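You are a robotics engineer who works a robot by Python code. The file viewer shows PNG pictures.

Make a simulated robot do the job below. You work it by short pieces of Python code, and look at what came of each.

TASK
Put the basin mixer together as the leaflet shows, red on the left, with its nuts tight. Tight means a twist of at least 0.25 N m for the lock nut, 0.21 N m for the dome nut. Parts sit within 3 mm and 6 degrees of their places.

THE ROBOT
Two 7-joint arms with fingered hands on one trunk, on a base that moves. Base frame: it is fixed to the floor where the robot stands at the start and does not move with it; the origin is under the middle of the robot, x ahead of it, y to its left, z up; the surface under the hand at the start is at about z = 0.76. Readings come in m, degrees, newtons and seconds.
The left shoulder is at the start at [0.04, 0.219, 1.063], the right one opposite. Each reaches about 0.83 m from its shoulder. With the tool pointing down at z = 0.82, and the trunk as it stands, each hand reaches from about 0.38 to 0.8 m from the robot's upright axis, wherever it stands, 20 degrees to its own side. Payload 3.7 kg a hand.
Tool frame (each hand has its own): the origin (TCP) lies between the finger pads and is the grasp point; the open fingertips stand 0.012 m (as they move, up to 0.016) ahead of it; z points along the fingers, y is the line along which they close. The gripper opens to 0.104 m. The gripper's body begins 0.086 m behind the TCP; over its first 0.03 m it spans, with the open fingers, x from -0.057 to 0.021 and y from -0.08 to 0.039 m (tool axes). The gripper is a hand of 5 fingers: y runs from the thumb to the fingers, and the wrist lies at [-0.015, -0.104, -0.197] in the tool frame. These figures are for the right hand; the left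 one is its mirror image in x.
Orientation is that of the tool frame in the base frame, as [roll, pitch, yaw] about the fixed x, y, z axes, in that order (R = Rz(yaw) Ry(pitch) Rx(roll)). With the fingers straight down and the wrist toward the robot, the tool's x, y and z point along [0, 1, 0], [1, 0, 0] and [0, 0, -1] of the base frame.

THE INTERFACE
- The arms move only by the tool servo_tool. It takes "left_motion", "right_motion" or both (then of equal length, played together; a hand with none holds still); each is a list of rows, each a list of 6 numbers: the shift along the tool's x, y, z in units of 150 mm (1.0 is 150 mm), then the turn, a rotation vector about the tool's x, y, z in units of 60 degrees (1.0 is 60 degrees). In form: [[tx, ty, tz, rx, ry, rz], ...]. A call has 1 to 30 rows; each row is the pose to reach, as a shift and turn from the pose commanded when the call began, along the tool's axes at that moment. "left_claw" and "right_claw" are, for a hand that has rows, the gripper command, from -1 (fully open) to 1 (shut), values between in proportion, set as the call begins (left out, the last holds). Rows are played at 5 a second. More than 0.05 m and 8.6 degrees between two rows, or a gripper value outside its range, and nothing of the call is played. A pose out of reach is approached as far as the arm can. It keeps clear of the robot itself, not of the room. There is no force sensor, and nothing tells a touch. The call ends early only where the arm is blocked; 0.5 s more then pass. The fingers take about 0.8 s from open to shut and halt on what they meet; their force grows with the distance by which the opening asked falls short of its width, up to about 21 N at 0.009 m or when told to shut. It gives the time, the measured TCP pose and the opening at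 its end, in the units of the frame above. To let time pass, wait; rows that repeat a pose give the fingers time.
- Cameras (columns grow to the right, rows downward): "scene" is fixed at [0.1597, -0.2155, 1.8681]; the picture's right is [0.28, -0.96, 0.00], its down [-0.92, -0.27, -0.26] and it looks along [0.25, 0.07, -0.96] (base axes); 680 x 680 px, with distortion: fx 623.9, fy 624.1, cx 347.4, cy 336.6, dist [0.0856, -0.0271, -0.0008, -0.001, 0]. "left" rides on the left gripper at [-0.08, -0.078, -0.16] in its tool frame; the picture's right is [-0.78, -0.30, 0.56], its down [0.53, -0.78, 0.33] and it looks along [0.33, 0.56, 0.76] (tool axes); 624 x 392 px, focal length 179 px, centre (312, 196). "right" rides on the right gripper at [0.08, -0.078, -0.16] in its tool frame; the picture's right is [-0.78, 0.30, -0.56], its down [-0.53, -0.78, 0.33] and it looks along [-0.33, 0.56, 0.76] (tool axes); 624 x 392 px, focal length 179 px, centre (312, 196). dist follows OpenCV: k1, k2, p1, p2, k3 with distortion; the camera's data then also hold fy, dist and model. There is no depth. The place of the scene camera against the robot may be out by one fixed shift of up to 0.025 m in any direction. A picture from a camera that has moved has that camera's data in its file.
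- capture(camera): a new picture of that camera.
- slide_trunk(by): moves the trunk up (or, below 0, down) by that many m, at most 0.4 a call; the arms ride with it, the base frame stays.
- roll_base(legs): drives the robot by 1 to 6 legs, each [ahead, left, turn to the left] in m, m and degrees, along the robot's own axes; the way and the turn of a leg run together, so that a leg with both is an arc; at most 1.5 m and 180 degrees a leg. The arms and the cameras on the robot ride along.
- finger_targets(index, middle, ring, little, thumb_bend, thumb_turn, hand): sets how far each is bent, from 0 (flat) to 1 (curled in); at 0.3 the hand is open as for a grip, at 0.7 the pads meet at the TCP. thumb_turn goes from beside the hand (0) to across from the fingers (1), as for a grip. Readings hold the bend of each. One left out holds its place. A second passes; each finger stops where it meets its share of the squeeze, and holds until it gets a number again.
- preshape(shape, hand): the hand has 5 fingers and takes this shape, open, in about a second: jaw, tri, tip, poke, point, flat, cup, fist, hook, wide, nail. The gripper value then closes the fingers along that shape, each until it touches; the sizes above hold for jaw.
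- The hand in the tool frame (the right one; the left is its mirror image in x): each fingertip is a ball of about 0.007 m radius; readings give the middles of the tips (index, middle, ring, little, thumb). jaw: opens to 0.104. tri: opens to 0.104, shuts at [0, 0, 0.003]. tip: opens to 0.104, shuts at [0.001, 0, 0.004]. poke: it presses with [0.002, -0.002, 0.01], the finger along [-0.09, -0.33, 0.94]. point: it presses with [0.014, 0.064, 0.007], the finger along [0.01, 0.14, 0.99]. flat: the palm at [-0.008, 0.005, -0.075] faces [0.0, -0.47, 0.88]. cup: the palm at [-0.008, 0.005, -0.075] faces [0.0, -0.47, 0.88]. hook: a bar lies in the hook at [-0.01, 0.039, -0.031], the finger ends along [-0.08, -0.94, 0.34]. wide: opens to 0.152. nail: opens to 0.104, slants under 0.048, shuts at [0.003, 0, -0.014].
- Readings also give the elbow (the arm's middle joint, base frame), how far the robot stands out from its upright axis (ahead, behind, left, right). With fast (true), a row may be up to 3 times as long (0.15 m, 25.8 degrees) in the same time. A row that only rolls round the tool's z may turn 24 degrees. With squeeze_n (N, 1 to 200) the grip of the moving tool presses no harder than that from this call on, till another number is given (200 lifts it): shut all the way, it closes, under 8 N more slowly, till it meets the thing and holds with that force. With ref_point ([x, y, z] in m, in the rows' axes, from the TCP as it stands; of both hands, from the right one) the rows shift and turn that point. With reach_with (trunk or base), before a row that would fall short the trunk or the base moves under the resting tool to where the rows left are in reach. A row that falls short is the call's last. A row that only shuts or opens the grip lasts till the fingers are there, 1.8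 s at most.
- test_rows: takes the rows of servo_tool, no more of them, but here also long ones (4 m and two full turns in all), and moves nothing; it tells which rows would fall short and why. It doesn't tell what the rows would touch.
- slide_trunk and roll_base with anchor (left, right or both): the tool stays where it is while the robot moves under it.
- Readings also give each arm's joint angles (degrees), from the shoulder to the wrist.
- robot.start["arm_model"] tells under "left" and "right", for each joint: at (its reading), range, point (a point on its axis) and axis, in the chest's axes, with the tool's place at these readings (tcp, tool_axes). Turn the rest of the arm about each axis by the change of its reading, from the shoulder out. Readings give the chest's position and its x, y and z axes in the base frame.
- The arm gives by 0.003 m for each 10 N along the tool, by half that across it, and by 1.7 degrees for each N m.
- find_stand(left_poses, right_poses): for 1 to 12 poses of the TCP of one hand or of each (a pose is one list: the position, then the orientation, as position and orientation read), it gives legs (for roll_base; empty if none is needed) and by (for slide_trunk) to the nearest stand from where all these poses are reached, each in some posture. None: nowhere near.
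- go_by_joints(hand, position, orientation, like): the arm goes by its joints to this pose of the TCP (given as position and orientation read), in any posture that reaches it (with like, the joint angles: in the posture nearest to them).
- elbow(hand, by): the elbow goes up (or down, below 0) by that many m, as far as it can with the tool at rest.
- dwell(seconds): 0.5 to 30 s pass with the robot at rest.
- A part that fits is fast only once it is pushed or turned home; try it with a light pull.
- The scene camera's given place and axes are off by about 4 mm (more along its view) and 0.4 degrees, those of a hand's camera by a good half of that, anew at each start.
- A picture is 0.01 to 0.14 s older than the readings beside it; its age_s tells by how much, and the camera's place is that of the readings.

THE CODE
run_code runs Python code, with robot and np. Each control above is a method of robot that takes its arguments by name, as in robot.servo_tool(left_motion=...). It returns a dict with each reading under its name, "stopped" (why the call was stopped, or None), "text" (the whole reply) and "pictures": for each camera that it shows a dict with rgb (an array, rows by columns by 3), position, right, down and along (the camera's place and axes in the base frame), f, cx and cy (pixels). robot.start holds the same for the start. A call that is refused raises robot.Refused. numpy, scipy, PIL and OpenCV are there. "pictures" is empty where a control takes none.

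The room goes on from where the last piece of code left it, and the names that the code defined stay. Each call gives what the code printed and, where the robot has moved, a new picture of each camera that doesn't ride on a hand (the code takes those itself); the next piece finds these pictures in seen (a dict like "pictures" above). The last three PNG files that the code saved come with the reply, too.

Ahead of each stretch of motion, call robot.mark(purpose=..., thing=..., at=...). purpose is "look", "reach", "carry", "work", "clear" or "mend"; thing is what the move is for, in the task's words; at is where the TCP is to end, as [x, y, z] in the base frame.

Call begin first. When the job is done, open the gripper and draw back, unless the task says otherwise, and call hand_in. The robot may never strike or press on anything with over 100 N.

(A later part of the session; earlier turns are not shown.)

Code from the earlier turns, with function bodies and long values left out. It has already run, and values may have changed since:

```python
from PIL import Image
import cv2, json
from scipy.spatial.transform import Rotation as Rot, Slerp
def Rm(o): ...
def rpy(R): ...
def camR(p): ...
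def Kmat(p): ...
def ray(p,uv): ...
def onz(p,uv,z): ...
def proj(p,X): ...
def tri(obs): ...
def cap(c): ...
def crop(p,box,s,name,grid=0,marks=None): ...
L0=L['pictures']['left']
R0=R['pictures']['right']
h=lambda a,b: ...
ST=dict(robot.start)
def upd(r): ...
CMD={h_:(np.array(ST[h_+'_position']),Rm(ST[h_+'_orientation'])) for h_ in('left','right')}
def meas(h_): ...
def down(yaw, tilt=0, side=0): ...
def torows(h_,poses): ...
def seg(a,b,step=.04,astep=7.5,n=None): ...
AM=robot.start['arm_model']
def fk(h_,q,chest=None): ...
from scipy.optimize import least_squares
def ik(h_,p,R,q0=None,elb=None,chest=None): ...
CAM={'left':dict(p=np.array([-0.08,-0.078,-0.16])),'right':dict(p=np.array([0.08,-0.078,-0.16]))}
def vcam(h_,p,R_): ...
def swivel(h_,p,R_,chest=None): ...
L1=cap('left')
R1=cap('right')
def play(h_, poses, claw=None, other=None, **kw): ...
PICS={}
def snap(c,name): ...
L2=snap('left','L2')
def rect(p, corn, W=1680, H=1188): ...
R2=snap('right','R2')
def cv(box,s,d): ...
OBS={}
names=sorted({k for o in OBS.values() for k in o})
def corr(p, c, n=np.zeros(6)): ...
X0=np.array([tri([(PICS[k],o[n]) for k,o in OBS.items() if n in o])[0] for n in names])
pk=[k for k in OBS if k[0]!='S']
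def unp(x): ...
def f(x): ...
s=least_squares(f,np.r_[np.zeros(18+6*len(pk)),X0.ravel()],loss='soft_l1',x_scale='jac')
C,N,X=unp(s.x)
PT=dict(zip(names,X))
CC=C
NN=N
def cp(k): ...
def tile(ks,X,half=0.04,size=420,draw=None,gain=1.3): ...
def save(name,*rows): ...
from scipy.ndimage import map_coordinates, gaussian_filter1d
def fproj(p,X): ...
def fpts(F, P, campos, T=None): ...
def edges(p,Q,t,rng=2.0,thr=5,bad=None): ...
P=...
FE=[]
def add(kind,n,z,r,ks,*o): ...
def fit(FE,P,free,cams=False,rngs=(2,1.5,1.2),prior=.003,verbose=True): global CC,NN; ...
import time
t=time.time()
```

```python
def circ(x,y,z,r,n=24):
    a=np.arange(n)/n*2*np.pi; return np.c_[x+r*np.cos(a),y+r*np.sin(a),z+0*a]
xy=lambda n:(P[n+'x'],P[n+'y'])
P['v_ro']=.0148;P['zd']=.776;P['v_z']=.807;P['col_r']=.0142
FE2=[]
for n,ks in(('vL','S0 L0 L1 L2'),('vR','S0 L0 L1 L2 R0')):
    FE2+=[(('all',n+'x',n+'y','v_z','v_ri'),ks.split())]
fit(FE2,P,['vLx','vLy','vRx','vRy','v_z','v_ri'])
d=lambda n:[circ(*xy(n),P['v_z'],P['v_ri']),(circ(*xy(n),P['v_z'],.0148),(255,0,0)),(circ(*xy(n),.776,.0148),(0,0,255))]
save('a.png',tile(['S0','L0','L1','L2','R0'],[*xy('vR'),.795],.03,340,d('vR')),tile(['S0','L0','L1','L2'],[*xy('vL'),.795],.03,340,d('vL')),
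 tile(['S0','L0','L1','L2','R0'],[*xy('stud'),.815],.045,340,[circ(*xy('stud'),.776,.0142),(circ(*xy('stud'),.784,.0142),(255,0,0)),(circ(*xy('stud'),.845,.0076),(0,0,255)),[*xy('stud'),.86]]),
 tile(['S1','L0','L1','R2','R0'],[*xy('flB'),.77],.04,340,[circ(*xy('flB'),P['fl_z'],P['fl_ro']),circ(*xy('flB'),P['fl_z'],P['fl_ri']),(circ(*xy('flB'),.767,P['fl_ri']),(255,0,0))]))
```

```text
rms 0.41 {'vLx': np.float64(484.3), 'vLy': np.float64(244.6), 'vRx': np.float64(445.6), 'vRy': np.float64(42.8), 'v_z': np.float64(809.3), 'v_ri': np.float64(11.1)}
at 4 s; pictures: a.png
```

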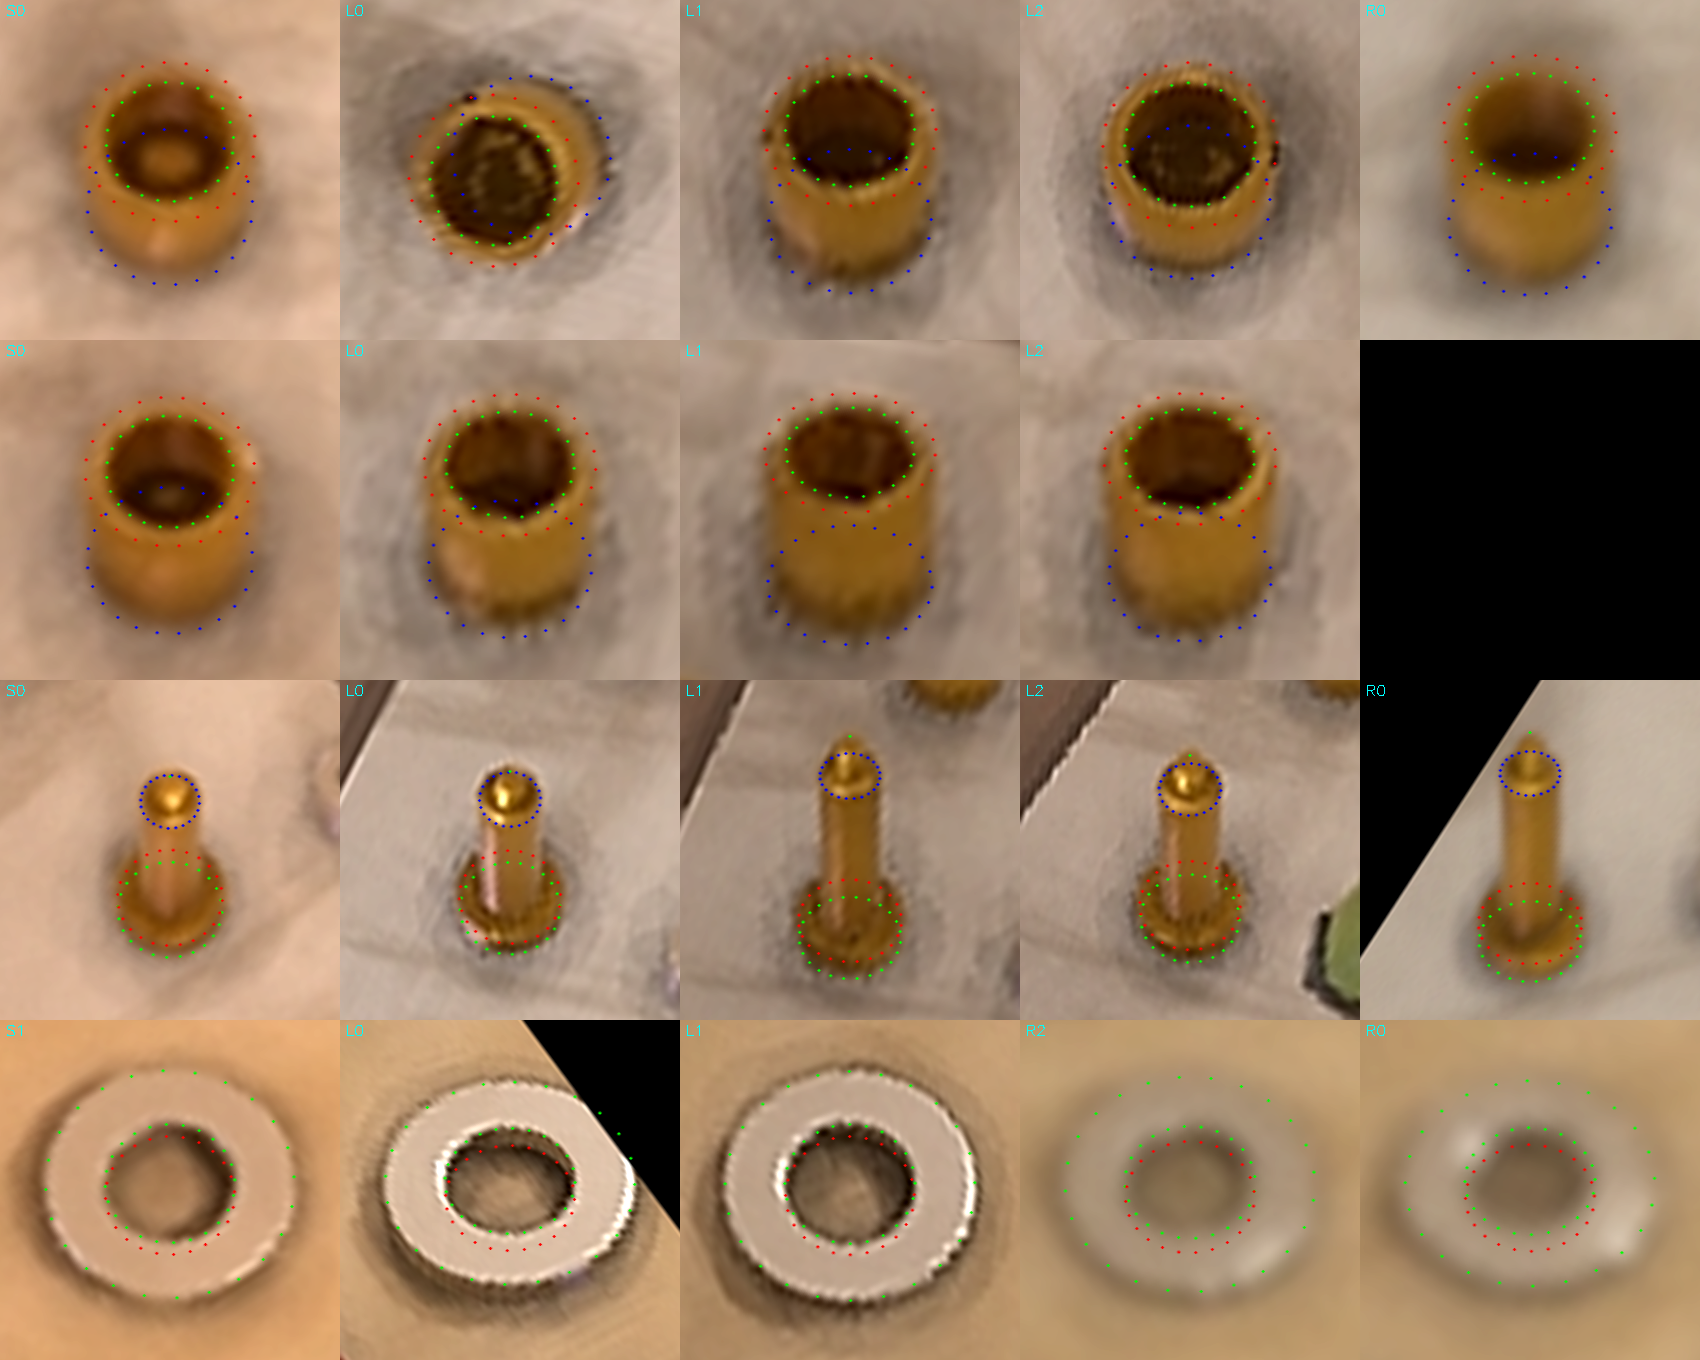

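```python
sc=cp('S0')
print('scale',[onz(sc,uv,0.02) for uv in[(558,460),(662,480),(668,378)]],'leg',onz(sc,(510,462),0), 'base front',onz(sc,(258,438),.3))
print(robot.find_stand(left_poses=[[.70,-.537,.80,180,0,70],[.687,-.444,.775,180,0,70],[.484,.245,.80,180,0,110],[.425,-.249,.78,180,0,80]])['text'])
ch0=np.array(ST['chest position']);
def fk2(q,base,dz=0):
    sv=ST['chest axes']; A=Rm([0,0,base[2]]); ST['chest axes']=A.T.tolist()
    return sv
def scan(base,pts,dz=0):
    sv=ST['chest axes']; ST['chest axes']=Rm([0,0,base[2]]).T.tolist(); c=np.array([base[0],base[1],1.062+dz])
    sh=c+Rm([0,0,base[2]])@[.04,.22,0]
    for n,p in pts:
        p=np.array(p); az=np.degrees(np.arctan2(*(p-sh)[1::-1])); s=''
        for dy in(-60,-40,-20,0,20,40,60,80,100):
            q,e,el=ik('left',p,down(az+dy),ST['left_joint angles'],None,c); s+='%s '%('  . ' if e>1 else '%4d'%np.min(np.minimum(q-np.array(AM['left']['range'])[:,0],np.array(AM['left']['range'])[:,1]-q)))
        print('%6s az %4d d %.3f'%(n,az,np.linalg.norm((p-sh)[:2])),s)
    ST['chest axes']=sv
pts=[('spout',[.70,-.537,.80]),('flA',[.687,-.444,.775]),('flC',[.507,-.485,.775]),('rod',[.51,-.545,.86]),('nutB',[.425,-.249,.78]),('shA',[.436,-.177,.79]),('vL',[.484,.245,.81]),('stud',[.465,.144,.85]),('vR',[.446,.043,.81])]
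for b in[(0.03,-.36,-20),(0.02,-.42,-20)]:
    print(b);scan(b,pts)
```

```text
scale [array([ 0.4507, -0.7541,  0.02  ]), array([ 0.4801, -1.0404,  0.02  ]), array([ 0.7777, -1.0137,  0.02  ])] leg [ 0.4085 -0.629   0.    ] base front [0.2475 0.0478 0.3   ]
legs: [[0.15, -0.3, 0.0]]
by: 0.1
(0.03, -0.36, -20)
 spout az  -33 d 0.669   .    .    .    23   30   23   .    .    .  
   flA az  -26 d 0.611   .    .     5   38   33   31   27   21   .  
   flC az  -41 d 0.484   .    .    29   29   24   21   10    2    1 
   rod az  -45 d 0.527   .    .    19   42   33   21   10    1    1 
  nutB az  -16 d 0.294   .     5   .    .    .    .     1    1    1 
   shA az   -1 d 0.293   11    4   .    .    .    .     1    1    1 
    vL az   50 d 0.535   .    .    22   28   34   29   19   11    6 
  stud az   43 d 0.448   .     1   20   24   25   14    4    1    1 
    vR az   34 d 0.369   10    9   12    8    9   13    5    1   .  
(0.02, -0.42, -20)
 spout az  -28 d 0.646   .    .    .    29   37   33   23   .    .  
   flA az  -21 d 0.595   .    .     9   39   32   31   25   18   .  
   flC az  -34 d 0.455   .     1   32   27   23   19    8    1    1 
   rod az  -40 d 0.493   .    .    24   35   30   17    6    1    1 
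  nutB az   -4 d 0.293   12    4   .    .    .    .     1    1    1 
   shA az    9 d 0.307   14    6    1   .    .     2    1    1    1 
    vL az   53 d 0.588   .    .    11   33   37   35   25   17   12 
  stud az   48 d 0.498   .    .    22   25   31   18    8    1   .  
    vR az   40 d 0.413    6    4   20   18   18   17    8    2    1
at 4 s; pictures: scene
```

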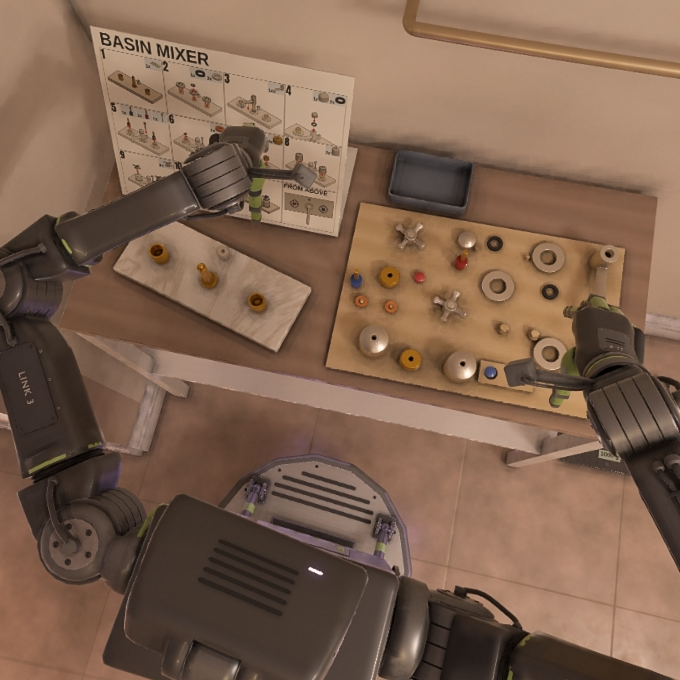

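```python
robot.mark(purpose='reach',thing='flange ring',at=[0.635,-0.425,0.99])
r=upd(robot.roll_base(legs=[[0.067,-0.266,-20]])); print(r['stopped'],r['robot x, y, heading'])
r=upd(robot.preshape(shape='tri',hand='left')); print(r['text'])
def campose(p,h_='left'):
    # TCP pose as told by the camera's data (less noisy than the reading)
    R_=camR(p)@CAM[h_]['R'].T; return np.array(p['position'])-R_@CAM[h_]['p'],R_
L3=snap('left','L3'); S3=snap('scene','S3')
print(campose(L3)[0],rpy(campose(L3)[1]))
crop(L3,(0,0,624,392),2.5,'a.png',20)
```

```text
None [0.0207, -0.4192, -19.5]
time_s: 7.6
left_position: [0.6348, -0.4193, 0.9913]
left_orientation: [179.8, 0.0, 85.4]
left_grip_width: 0.102
left_shape: tri
left_bend: [0.31, 0.3, 0.92, 0.92, 0.3, 0.97]
left_fingertips: [[-0.0083, 0.0573, 0.0028], [0.0088, 0.0588, 0.0034], [0.0243, -0.0079, -0.0501], [0.0368, -0.0102, -0.0561], [0.0006, -0.0593, 0.0022]]
left_joint angles: [101.8, 40.2, -83.6, 92.4, -114.4, 88.5, -114.9]
left_elbow: [0.4287, -0.1274, 1.1164]
right_position: [0.3104, -0.8156, 1.0882]
right_orientation: [-179.9, -0.1, 70.4]
right_grip_width: 0.1038
right_shape: jaw
right_bend: [0.3, 0.3, 0.3, 0.3, 0.3, 0.97]
right_fingertips: [[0.0063, 0.0583, 0.0025], [-0.0112, 0.059, 0.0037], [-0.0282, 0.0587, 0.0008], [-0.0431, 0.0573, -0.0189], [0.0001, -0.059, 0.0015]]
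right_joint angles: [0.1, 130.2, 25.1, 117.6, 112.1, -60.6, 43.2]
right_elbow: [-0.0784, -0.8654, 1.2744]
trunk travel left (down, up): [-0.3, 0.171]
robot x, y, heading: [0.0207, -0.4192, -19.5]
stands out: [0.652, 0.399, 0.478, 0.536]
chest position: [0.0207, -0.4183, 1.0627]
chest axes: [[0.9422, -0.335, -0.0012], [0.335, 0.9422, 0.0004], [0.001, -0.0007, 1.0]]
[ 0.6347 -0.4212  0.9893] [179.8471  -0.1933  85.1948]
at 8 s; pictures: scene, a.png
```

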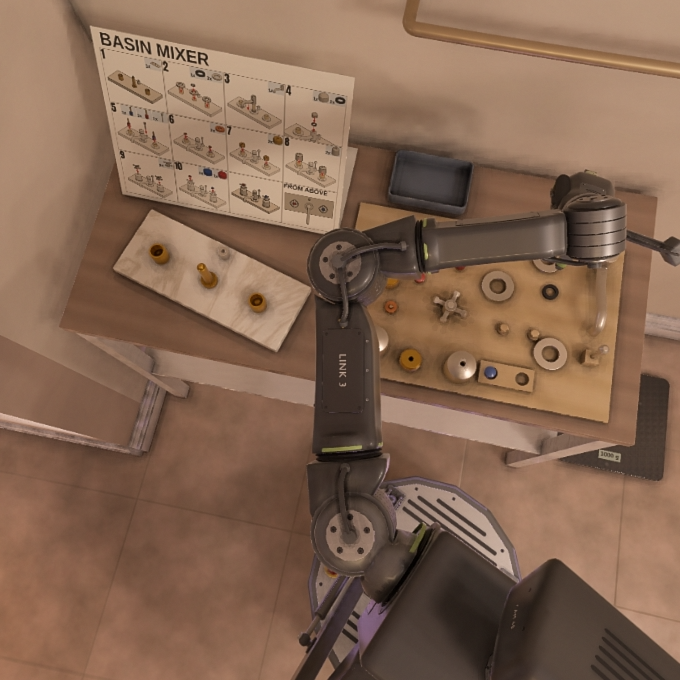

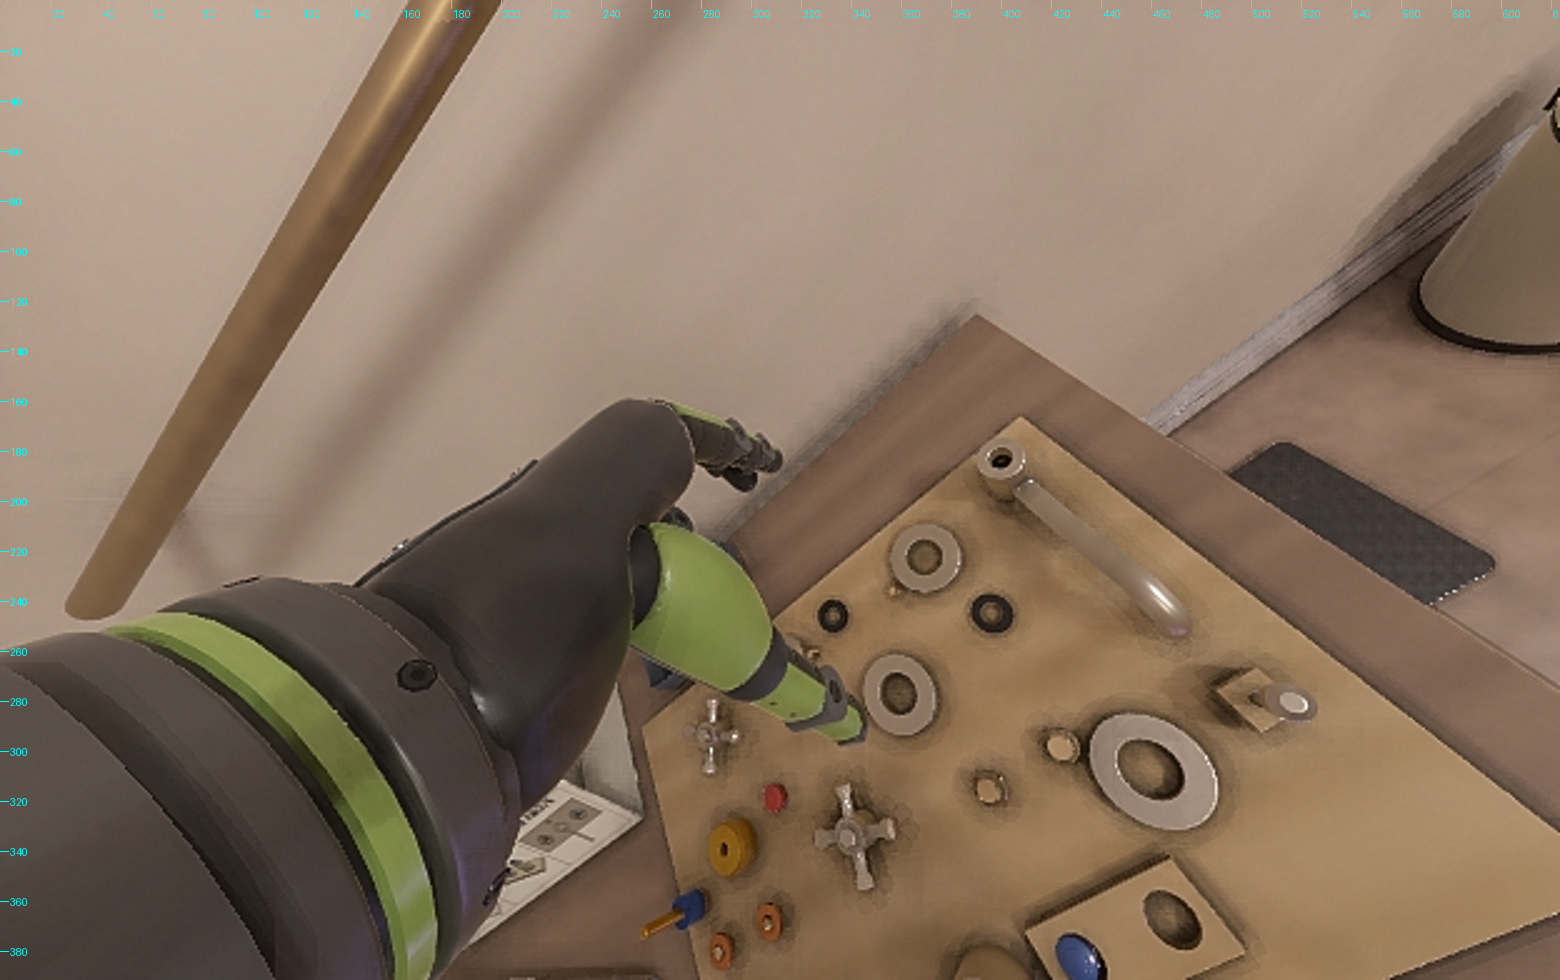

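```python
Ms=[Rot.from_matrix(Rm(o).T@camR(p)) for o,p in(([-179.9,-.1,90],L0),([-179.9,-.1,90.1],L1),([180,0,105],L2),([179.8,0,85.4],L3))]
CAM['left']['R']=Rot.concatenate(Ms).mean().as_matrix(); print(CAM['left']['R'])
def loc(k,FEs,P=P,sig=(1.5,.15),rngs=(2.5,1.5,1.2),commit=True):
    # refine one picture's pose against the known map
    n0=NN.get(k,np.zeros(6)); p0=PICS[k]
    for rng in rngs:
        p=corr(p0,CC[p0['cam']],n0); E=[]
        for F in FEs:
            Q,t=fpts(F,P,p['position']); E.append((Q,*edges(p,Q,t,rng)))
        def f(x):
            p=corr(p0,CC[p0['cam']],x)
            return np.concatenate([((fproj(p,Q)-e)*n).sum(1)*w/.4 for Q,e,n,w in E]+[x/np.repeat(sig,3)*3])
        s=least_squares(f,n0,loss='soft_l1'); n0=s.x
    print(k,'pose corr',n0.round(2),'rms',np.sqrt(np.mean(s.fun**2)).round(2))
    if commit: NN[k]=n0
    return n0
def F_(kind,n,z,r,*o): return (kind,n+'x',n+'y',z,r,*o)
fs=[F_('all',n,'fl_z',r) for n in('flA','flB','flC') for r in('fl_ro','fl_ri')]+[F_('all',n,'o_z',n+'_r') for n in('oA','oB')]+[F_('all',n,'w_z','w_ro') for n in('wA','wB')]+[F_('all','spout','sp_z','sp_r'),F_('far','nutA','n_z','n_r')]
loc('L3',fs)
d=lambda n:[circ(*xy(n),P['fl_z'],P['fl_ro']),circ(*xy(n),P['fl_z'],P['fl_ri']),(circ(*xy(n),.766,P['fl_ro']),(255,0,0))]
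save('a.png',tile(['L3','S3'],[*xy('flC'),.77],.045,560,d('flC')),tile(['L3','L0','L1'],[*xy('flA'),.77],.045,560,d('flA')))
save('b.png',tile(['L3','S0'],[*xy('oB'),.77],.025,560),tile(['L3','S3'],[.51,-.545,.82],.06,560))
crop(L3,(380,160,540,300),8,'c.png',10)
```

```text
[[-0.7762  0.5347  0.334 ]
 [-0.2959 -0.7768  0.5559]
 [ 0.5567  0.3327  0.7612]]
L3 pose corr [ 0.9  -1.93  1.01 -0.13 -0.06  0.06] rms 0.62
at 8 s; pictures: a.png, b.png, c.png
```

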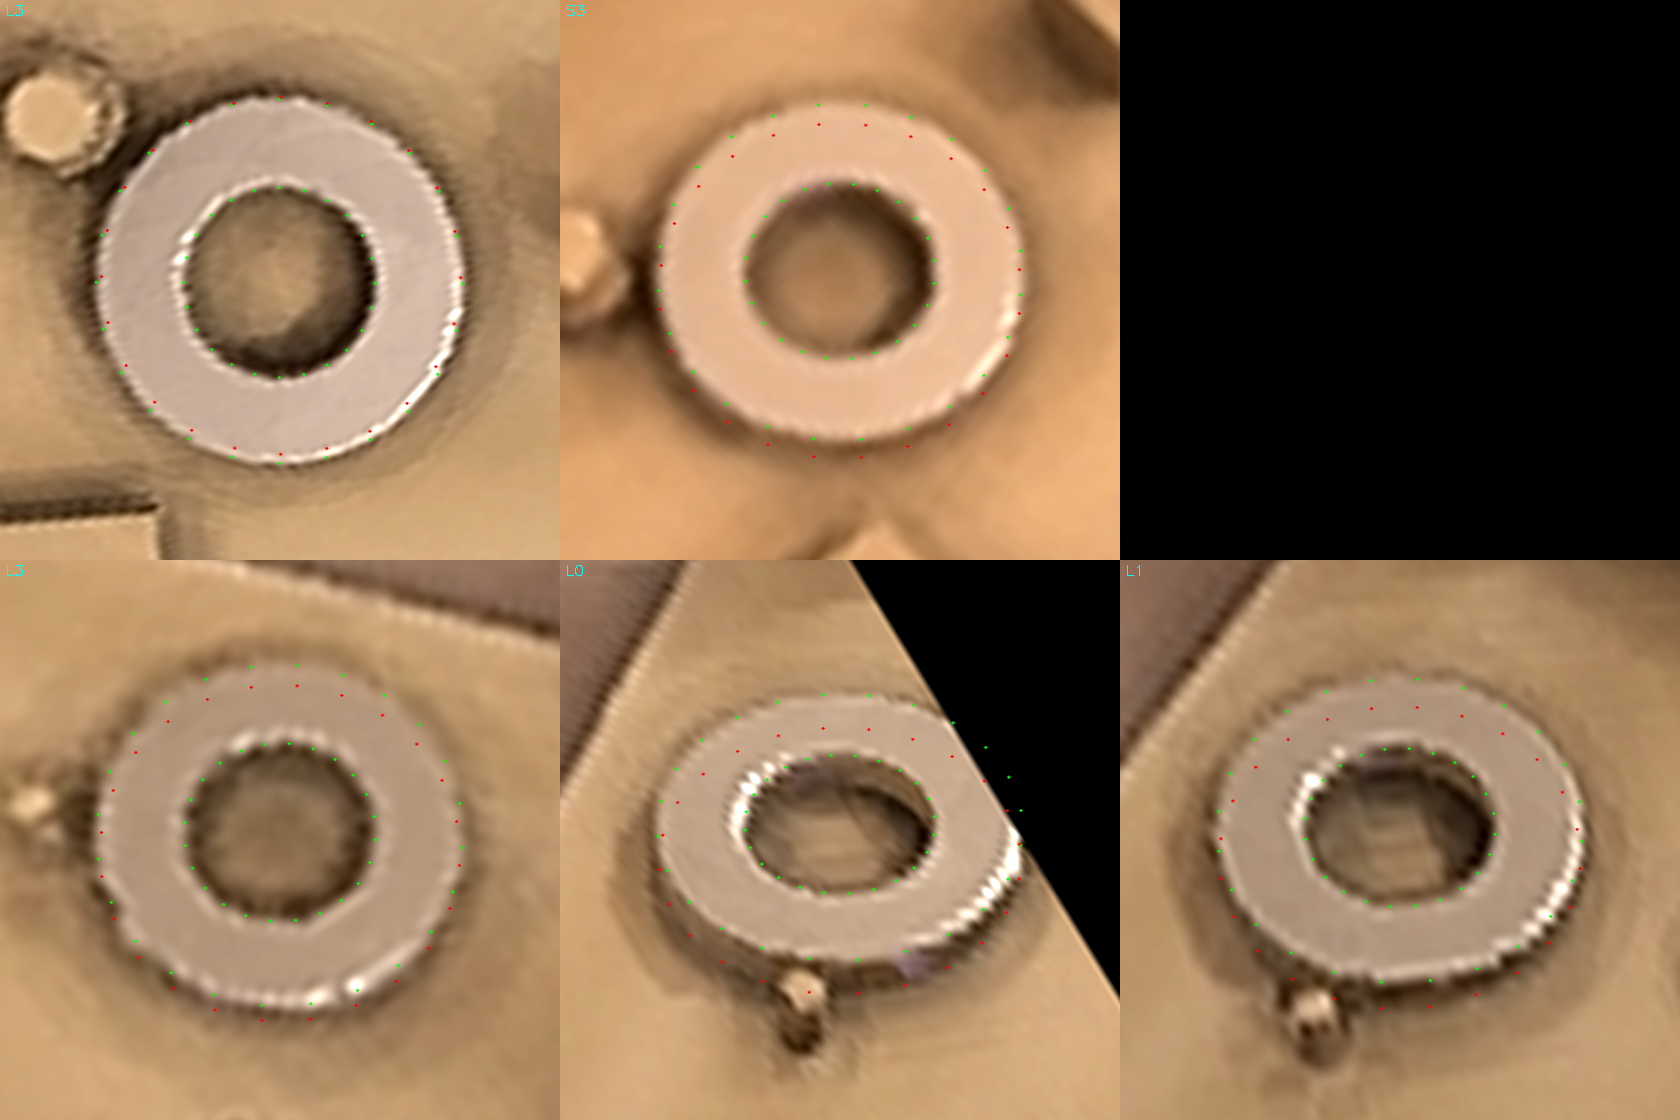

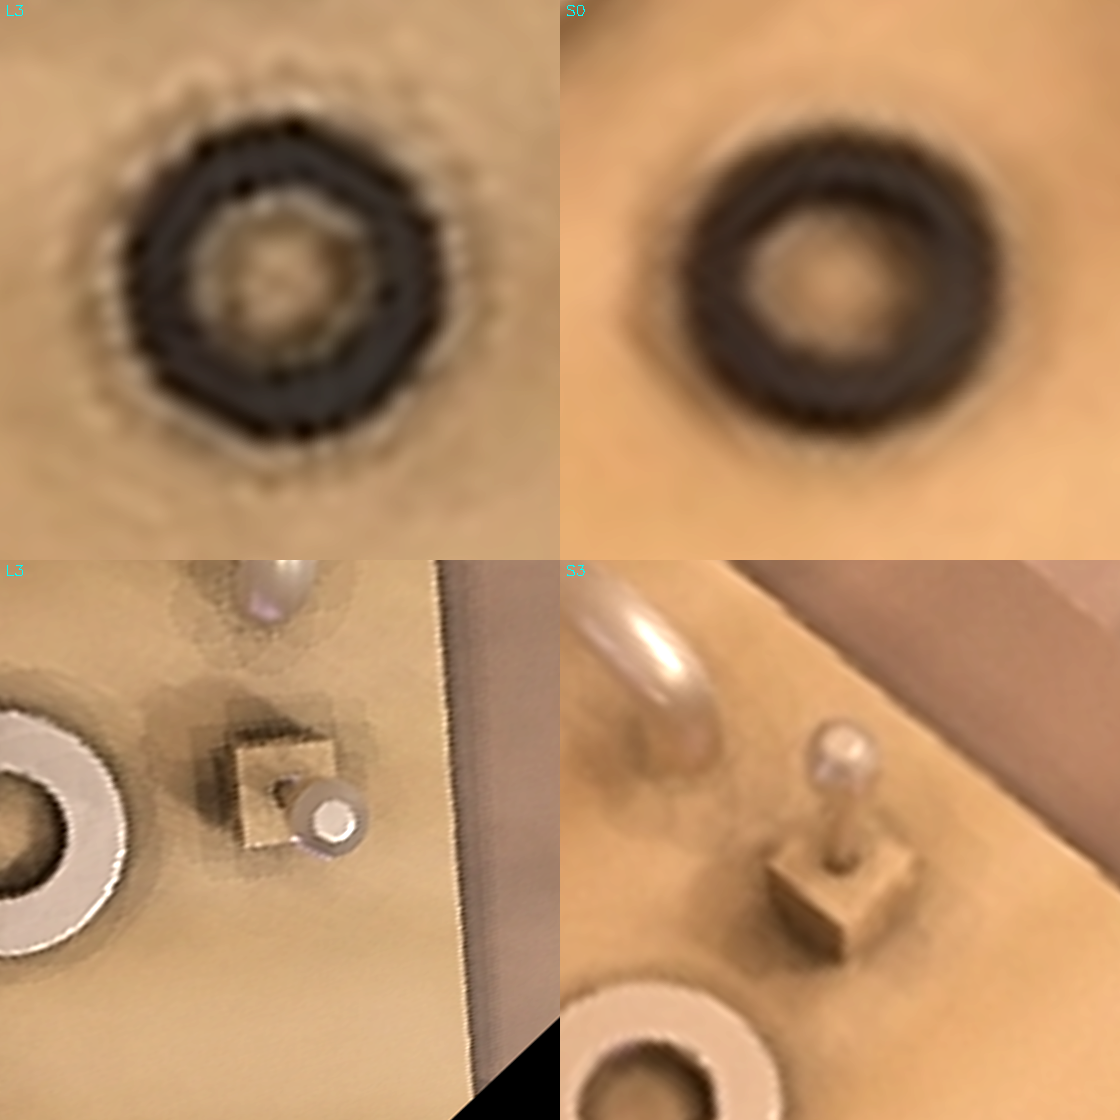

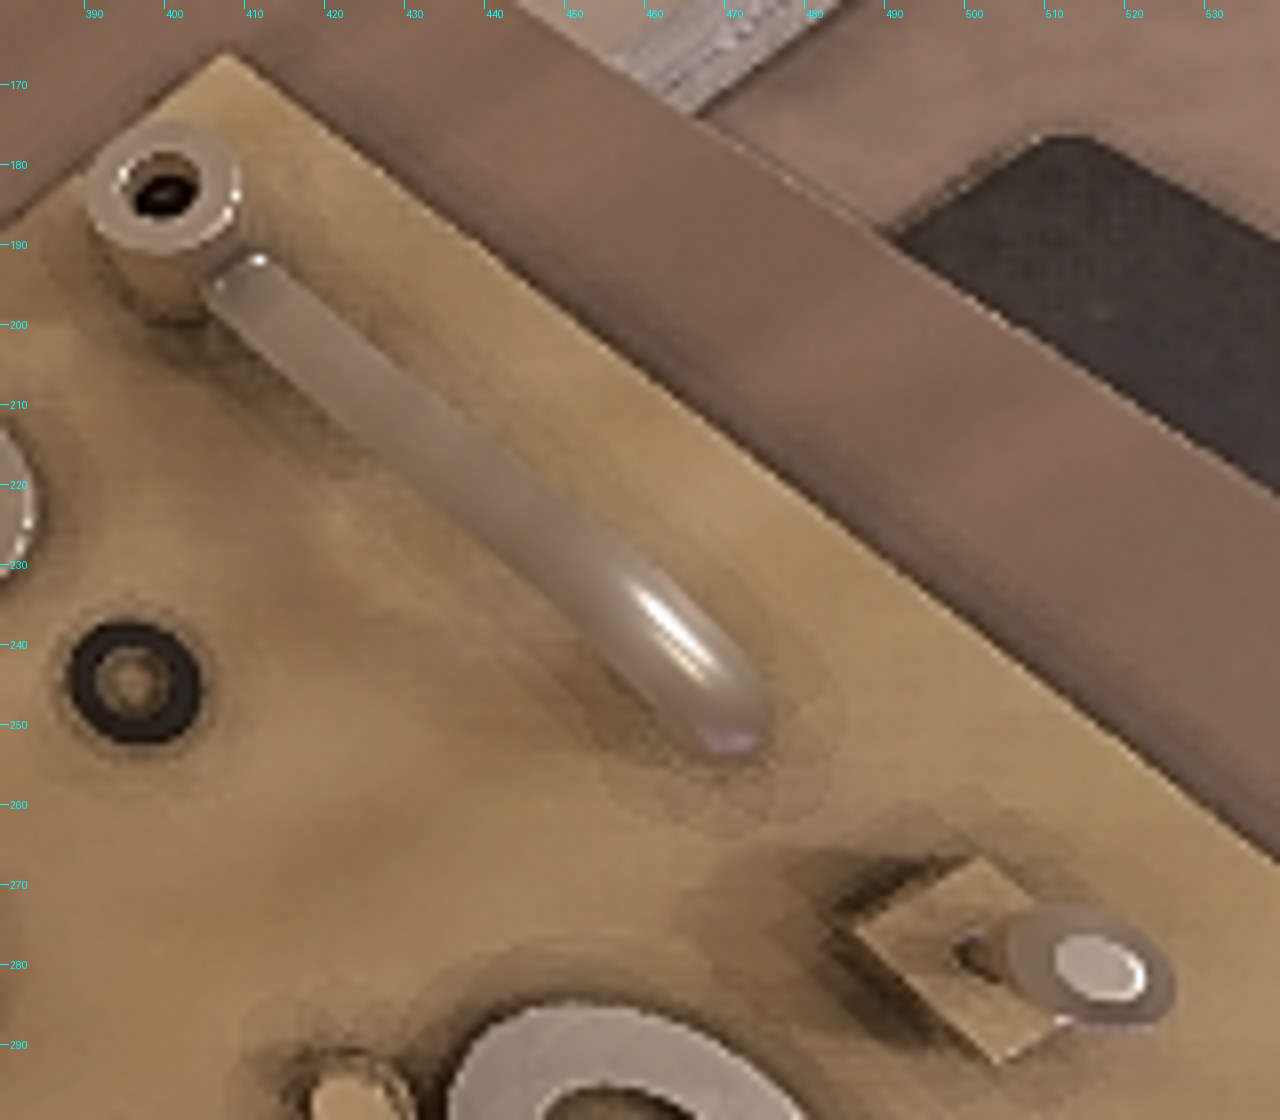

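```python
H='left'
CMD[H]=campose(L3)
def path(wps,v=.04,w=7.5,rad=.03,start=None,ease=True):
    # rounded polyline through wps (absolute poses), ease in/out; returns rows
    pts=[CMD[H] if start is None else start]+list(wps)
    Pp=np.array([p for p,_ in pts]); Rr=Rot.from_matrix([R for _,R in pts])
    d=np.maximum(np.linalg.norm(np.diff(Pp,axis=0),axis=1),1e-6); s=np.r_[0,np.cumsum(d)]
    u=np.linspace(0,len(pts)-1,400*(len(pts)-1)+1); ss=np.interp(u,np.arange(len(pts)),s)
    Q=np.stack([np.interp(u,np.arange(len(pts)),Pp[:,i]) for i in range(3)],1)
    for j in range(1,len(pts)-1):
        r_=min(rad,d[j-1]*.5,d[j]*.5); m=np.abs(ss-s[j])<r_; t=((ss[m]-s[j])/r_+1)[:,None]/2
        A=Pp[j]+(Pp[j-1]-Pp[j])/d[j-1]*r_; B=Pp[j]+(Pp[j+1]-Pp[j])/d[j]*r_
        Q[m]=(1-t)**2*A+2*t*(1-t)*Pp[j]+t**2*B
    sl=Slerp(np.arange(len(pts)),Rr); RR=sl(u)
    c=np.r_[0,np.cumsum(np.maximum(np.linalg.norm(np.diff(Q,axis=0),axis=1)/v,np.degrees((RR[:-1].inv()*RR[1:]).magnitude())/w))]
    n=max(1,int(np.ceil(c[-1]+(1.4 if ease and c[-1]>1 else 0))))
    wt=np.ones(n)
    if ease and n>=3:
        wt[0]=.55; wt[-1]=.35
        if n>=5: wt[-2]=.75
    t=np.cumsum(wt)/wt.sum()*c[-1]; uu=np.clip(np.interp(t,c,u),0,len(pts)-1); uu[-1]=len(pts)-1
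    return [(np.array([np.interp(x,u,Q[:,i]) for i in range(3)]),sl(x).as_matrix()) for x in uu]
def W(w): return float(np.clip(1-w/.052,-1,1))
def state(name,show=True):
    p=snap('left',name); cpz,R_=campose(p); p['tcp']=(cpz,R_)
    if show: print(name,'cam-tcp',cpz,'minus cmd',((cpz-CMD[H][0])*1000).round(1),'rot',Rot.from_matrix(R_@CMD[H][1].T).as_rotvec(degrees=True).round(2),'\n  tips',(np.array(ST['left_fingertips'])[[0,1,4]]*1000).round(1).tolist(),ST['left_bend'],ST['left_grip_width'])
    return p
V=np.array
tg=(V([*xy('flB'),.80]),down(0))
robot.mark(purpose='reach',thing='flange ring',at=[*xy('flB'),.778])
play(H,path([(V([*xy('flB'),.87]),down(0)),tg]),claw=W(.074))
p=state('L4'); crop(p,(200,120,480,340),5,'a.png',10)
```

```text
left t 9.5 at [ 0.6062 -0.3665  0.8014] err mm [-0.2  1.2  1.4] rot [-0.3 -0.2 -0.2] w 0.0737 elb [0.4097, -0.0743, 1.0347] q [82.5, 51.4, -92.3, 107.4, -134.1, 76.1, -97.3]
L4 cam-tcp [ 0.6071 -0.3684  0.8   ] minus cmd [ 0.7 -0.7  0. ] rot [-0.37 -0.24 -0.2 ] 
  tips [[-8.8, 43.7, 4.0], [9.2, 43.7, 3.6], [1.0, -45.0, 2.3]] [0.42, 0.41, 0.95, 0.96, 0.42, 0.99] 0.0737
at 10 s; pictures: scene, a.png
```

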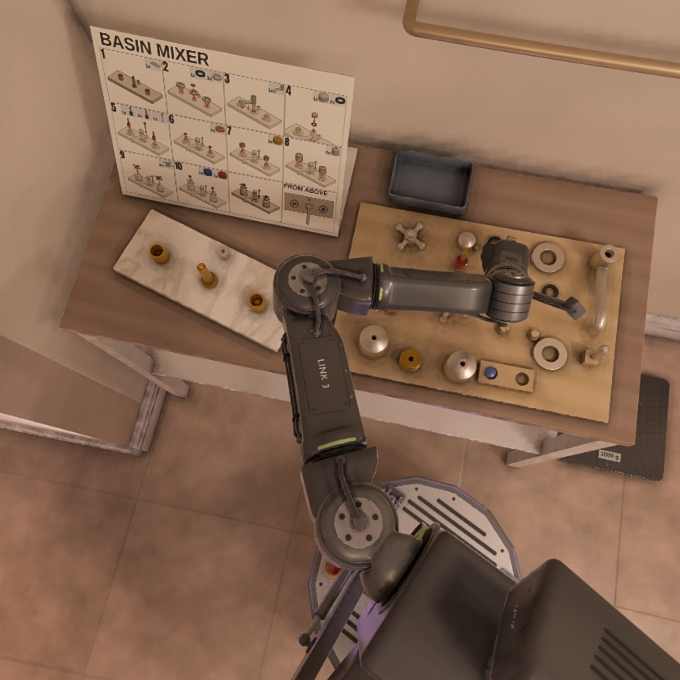

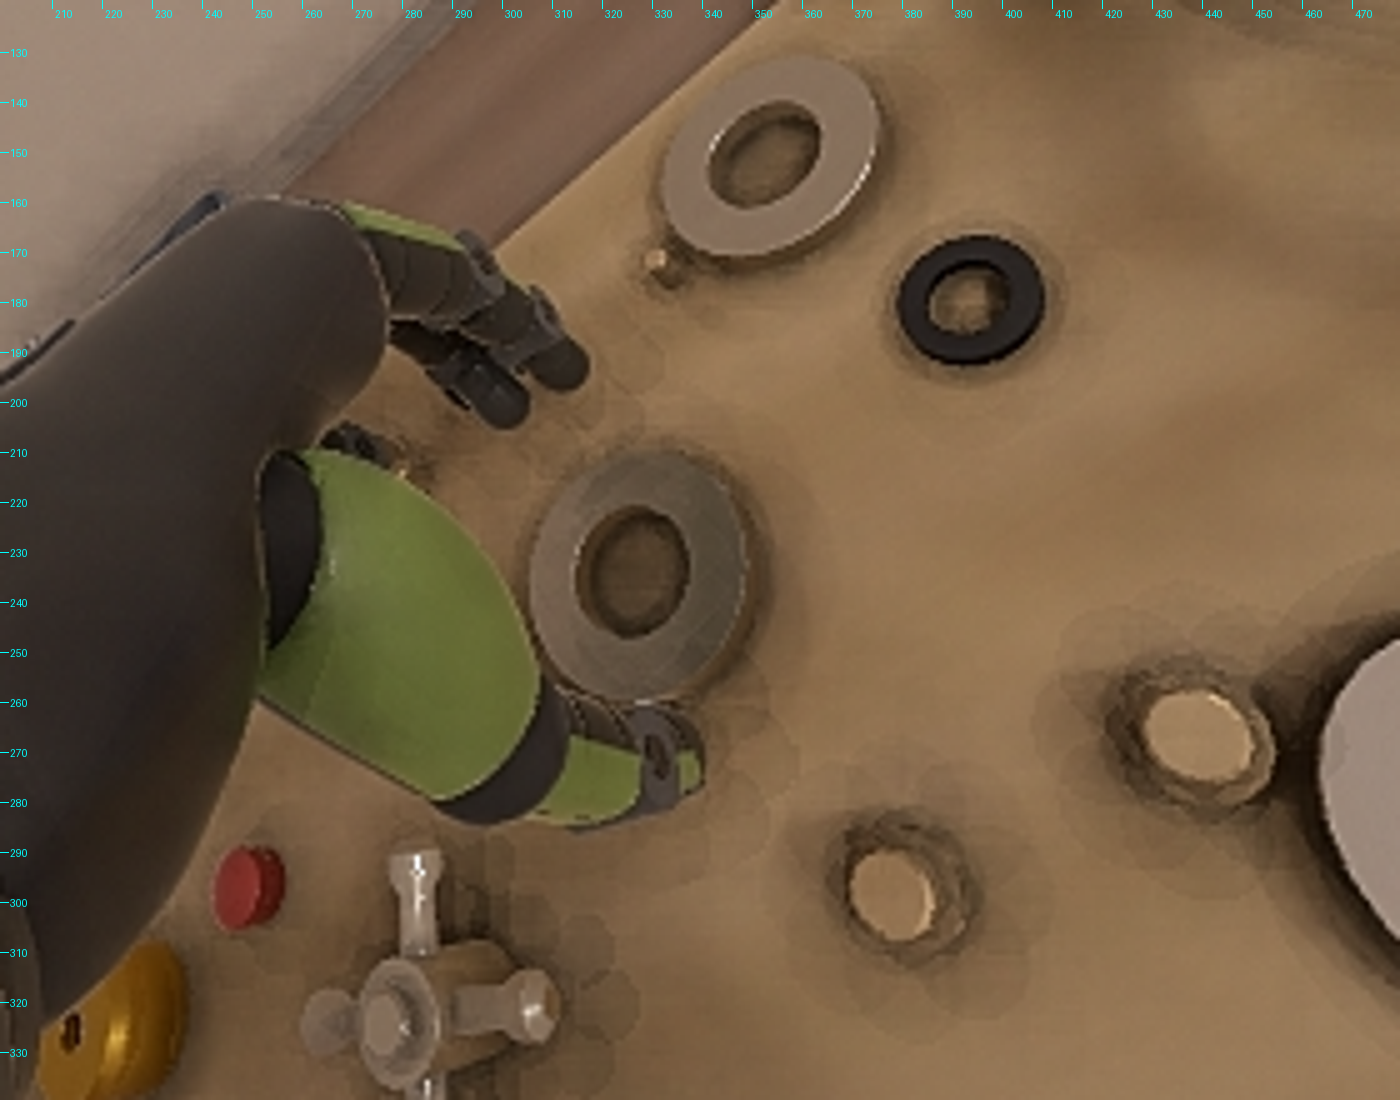

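```python
def ba(FE,P,free,cams=False,rngs=(2,1.3),prior=.003,verbose=True,sigN=(.4,.04),freeN=None):
    global CC
    ks=sorted({k for _,kk in FE for k in kk}); hk=[k for k in ks if PICS[k]['cam']!='scene'] if (cams or freeN) else []
    if freeN: hk=list(freeN)
    P0=dict(P); fi={n:i for i,n in enumerate(free)}; m=len(free)
    for rng in rngs:
        ps={k:cp(k) for k in ks}; D={k:[] for k in ks}
        for F,kk in FE:
            for k in kk:
                Q,t=fpts(F,P,ps[k]['position']); e,n,w=edges(ps[k],Q,t,rng)
                J=np.zeros((len(Q),3,m))
                for nm in free:
                    if any(isinstance(a,str) and nm in a for a in F[1:]):
                        P2=dict(P);P2[nm]+=1e-5; J[:,:,fi[nm]]=(fpts(F,P2,ps[k]['position'])[0]-Q)/1e-5
                D[k].append((Q,J,e,n,w))
        D={k:[np.concatenate(a) for a in zip(*v)] for k,v in D.items()}
        xp=np.array([P[n]*1000 for n in free]); x=np.r_[xp,CC['scene'],CC['left'],CC['right'],np.concatenate([NN.get(k,np.zeros(6)) for k in hk]+[[]])]
        ci={'scene':m,'left':m+6,'right':m+12}
        pm=np.r_[[P0[n]*1000 for n in free],np.zeros(18) if cams else x[m:m+18],np.zeros(6*len(hk))]
        sg=np.r_[[prior*1000]*m,np.array([15,15,15,.4,.4,.4]+[2,2,2,.25,.25,.25]*2)/2.5 if cams else [1e-5]*18,np.tile(np.repeat(sigN,3),len(hk))/2.5]
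        for it in range(4):
            A=np.diag(1/sg**2); b=(pm-x)/sg**2; tot=[]
            for k,(Q,J,e,n,w) in D.items():
                c0=ci[PICS[k]['cam']]; n0=m+18+6*hk.index(k) if k in hk else None
                def res(x,dQ=0):
                    p=corr(PICS[k],x[c0:c0+6],x[n0:n0+6] if n0 is not None else NN.get(k,np.zeros(6)))
                    return ((fproj(p,Q+J@(x[:m]-xp)/1000+dQ)-e)*n).sum(1)
                r=res(x); G=np.zeros((len(r),len(x)))
                gq=np.stack([(res(x,np.eye(3)[i]*1e-5)-r)/1e-2 for i in range(3)],1); G[:,:m]=np.einsum('ij,ijk->ik',gq,J)
                for i in (list(range(c0,c0+6)) if cams else [])+(list(range(n0,n0+6)) if n0 is not None else []):
                    x2=x.copy();x2[i]+=1e-3;G[:,i]=(res(x2)-r)/1e-3
                ww=(w/.4)**2/(1+(r/.5)**2); A+=G.T@(G*ww[:,None]); b-=G.T@(r*ww); tot.append((k,np.median(np.abs(r[w>0])) if (w>0).any() else -1))
            x=x+np.linalg.solve(A,b)
        for n in free: P[n]=float(x[fi[n]]/1000)
        if cams: CC=dict(scene=x[m:m+6],left=x[m+6:m+12],right=x[m+12:m+18])
        for i,k in enumerate(hk): NN[k]=x[m+18+6*i:m+24+6*i]
    if verbose: print({k:round(float(v),2) for k,v in tot},'\n',{n:round(P[n]*1000,1) for n in free})
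FE=[]
for n,ks in(('flA','S1 L0 L1 R2 L3 L4'),('flB','S1 L0 L1 R2 R0 L3 L4'),('flC','S0 R2 L3 L4')):
    add('all',n,'fl_z','fl_ro',ks); add('all',n,'fl_z','fl_ri',ks)
for n,ks in(('oA','S1 L0 L1 R2 R0 L3'),('oB','S1 L1 R2 R0 L3 L4')):
    add('far',n,'o_z','o_ro',ks);add('near',n,'o_z0','o_ro',ks)
P.update(o_ro=.015,o_z=.771,o_z0=.767)
for n in('wA','wB'): add('far',n,'w_z','w_ro','S1 L0 L1 L2 R2 R0 L3')
add('far','nutA','n_z','n_r','S1 L0 L1 L2 R2 R0 L3');add('far','nutB','n_z','n_r','S1 L1 R2 R0')
add('all','nutA','n_z','n_ri','S1 L0 L1 L2');add('all','nutB','n_z','n_ri','S1 L1')
add('all','shA','sh_z','sh_r','S1 L0 L1 R2 R0');add('all','shB','sh_z','sh_r','S1 L1 R2 R0')
for n,ks in(('vL','S0 L0 L1 L2'),('vR','S0 L0 L1 L2 R0')): add('all',n,'v_z','v_ri',ks)
add('cyl','stud',.81,'s_r','S0 L0 L1 L2 R0',.84)
add('all','spout','sp_z','sp_r','S0 L1 L3')
add('all','dome','d_z','d_r','S1 L0 L1 L2');add('all','guide','g_z','g_ri','S0 L0 L1')
used=lambda FE:sorted({a for F,_ in FE for a in F[1:] if isinstance(a,str) and a in P})
t=time.time(); ba(FE,P,used(FE),cams=True,rngs=(2,1.3,1.3)); print(CC,{k:v.round(2) for k,v in NN.items()},time.time()-t)
def truetcp(k):
    p=PICS[k]; pp,R_=campose(p); n=NN.get(k,np.zeros(6))
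    Rn=Rot.from_rotvec(np.radians(n[3:])).as_matrix(); c=np.array(p['position'])
    return c+n[:3]/1000+Rn@(pp-c),Rn@R_
def tipdraw(k,r=.007):
    pp,R_=truetcp(k); out=[]; c=cp(k)['position']
    for t_ in np.array(PICS[k]['st']['left_fingertips'])[[0,1,4]]:
        X=pp+R_@t_; a=(X-c)/np.linalg.norm(X-c); e1=np.cross(a,[0,0,1]);e1/=np.linalg.norm(e1);e2=np.cross(a,e1); an=np.arange(16)/16*2*np.pi
        out.append((X+r*(np.cos(an)[:,None]*e1+np.sin(an)[:,None]*e2),(255,255,0)))
    return out
save('a.png',tile(['L4'],[*xy('flB'),.79],.06,1000,d('flB')+tipdraw('L4'),1.6))
```

```text
{'L0': 0.1, 'L1': 0.12, 'L2': 0.13, 'L3': 0.11, 'L4': 0.14, 'R0': 0.19, 'R2': 0.18, 'S0': 0.09, 'S1': 0.11} 
 {'d_r': 16.0, 'd_z': 782.1, 'domex': 676.1, 'domey': -290.2, 'flAx': 685.6, 'flAy': -442.8, 'flBx': 605.6, 'flBy': -366.5, 'flCx': 506.3, 'flCy': -483.1, 'fl_ri': 15.3, 'fl_ro': 28.9, 'fl_z': 775.5, 'g_ri': 3.0, 'g_z': 803.1, 'guidex': 520.5, 'guidey': 132.0, 'n_r': 17.0, 'n_ri': 4.3, 'n_z': 790.1, 'nutAx': 565.6, 'nutAy': -171.3, 'nutBx': 424.7, 'nutBy': -248.1, 'oAx': 688.3, 'oAy': -342.9, 'oBx': 622.2, 'oBy': -460.9, 'o_ro': 14.3, 'o_z': 773.0, 'o_z0': 768.4, 's_r': 7.5, 'shAx': 436.3, 'shAy': -176.5, 'shBx': 433.9, 'shBy': -334.1, 'sh_r': 25.0, 'sh_z': 808.8, 'sp_r': 16.3, 'sp_z': 820.6, 'spoutx': 699.2, 'spouty': -534.5, 'studx': 465.4, 'study': 142.5, 'vLx': 485.0, 'vLy': 243.1, 'vRx': 446.2, 'vRy': 42.4, 'v_ri': 11.1, 'v_z': 811.6, 'wAx': 506.3, 'wAy': -134.0, 'wBx': 511.0, 'wBy': -188.6, 'w_ro': 10.3, 'w_z': 781.8}
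{'scene': array([-2.0906, 10.0113,  3.7789, -0.0146, -0.133 ,  0.2533]), 'left': array([ 0.5685,  1.5116,  0.397 , -0.0012,  0.0157,  0.1022]), 'right': array([-0.3858, -0.8222,  0.2723,  0.0555, -0.0105,  0.0635])} {'L1': array([ 0.06,  0.26, -0.4 ,  0.03,  0.  ,  0.02]), 'L0': array([-0.05,  0.34,  0.13,  0.02,  0.  , -0.04]), 'R2': array([-0.14,  0.08, -0.09,  0.01,  0.02,  0.01]), 'L2': array([-0.14, -0.32,  0.04, -0.02,  0.01,  0.  ]), 'R0': array([ 0.17, -0.05,  0.09, -0.  , -0.02, -0.01]), 'L3': array([ 0.3 , -0.46,  0.01, -0.03, -0.02,  0.01]), 'L4': array([-0.16,  0.13,  0.17,  0.  ,  0.  ,  0.  ])} 3.267911911010742
at 10 s; pictures: a.png
```

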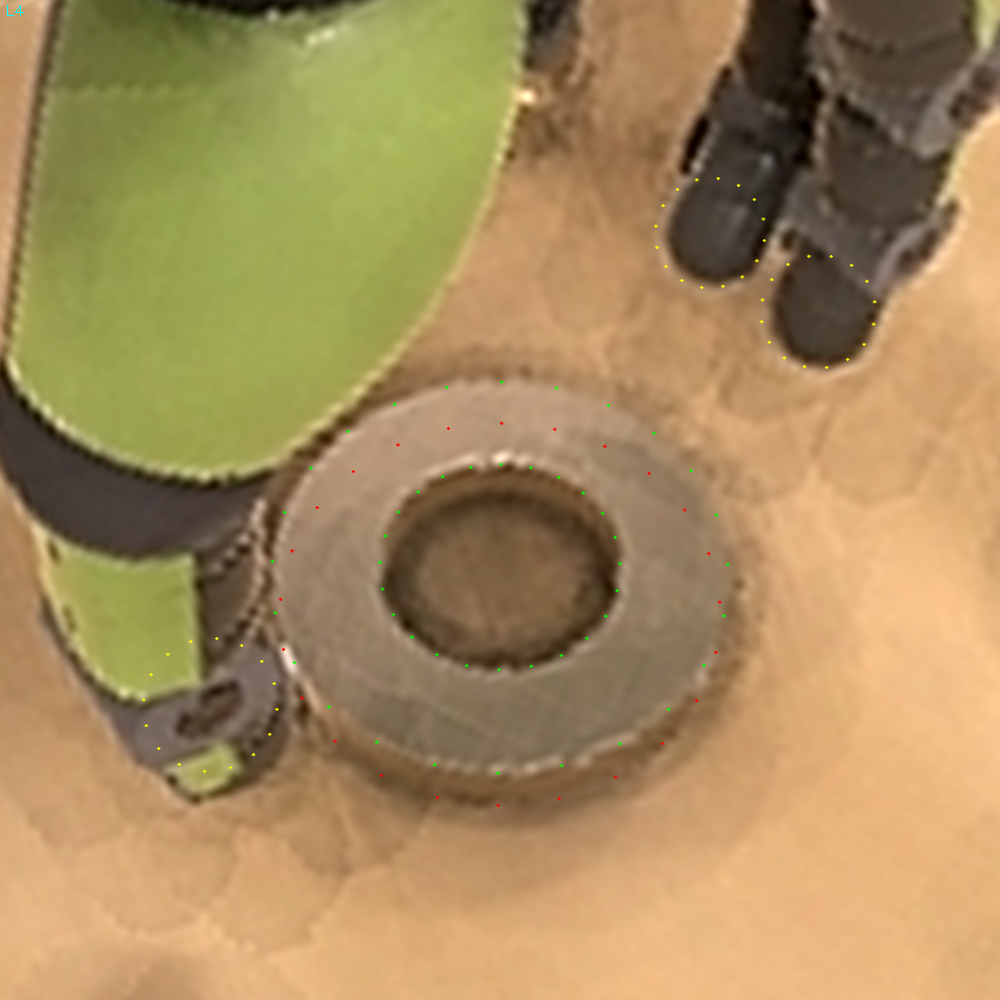

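```python
def goto_err(k):
    # offset between measured (map) TCP and commanded TCP at picture k
    pp,R_=truetcp(k); c=PICS[k]['cmd'][H]; return pp-c[0],R_@c[1].T
e,Re=goto_err('L4'); print(e,Rot.from_matrix(Re).as_rotvec(degrees=True))
tg=(V([*xy('flB'),.7790])-e,Re.T@down(0,-1))
play(H,path([tg],v=.012))
p=state('L5')
```

```text
[ 0.0005 -0.0006  0.0002] [-0.3659 -0.2397 -0.2028]
left t 10.6 at [ 0.6039 -0.3645  0.7815] err mm [-1.2  1.4  2.7] rot [-0.5 -0.3  0.2] w 0.0737 elb [0.4115, -0.0737, 1.0267] q [80.6, 51.1, -93.0, 106.1, -134.8, 74.9, -96.6]
L5 cam-tcp [ 0.605  -0.365   0.7803] minus cmd [-0.1  0.8  1.5] rot [-0.39 -0.27  0.22] 
  tips [[-8.8, 43.7, 4.0], [9.2, 43.7, 3.6], [1.0, -45.0, 2.3]] [0.42, 0.41, 0.95, 0.96, 0.42, 0.99] 0.0737
at 11 s; pictures: scene
```

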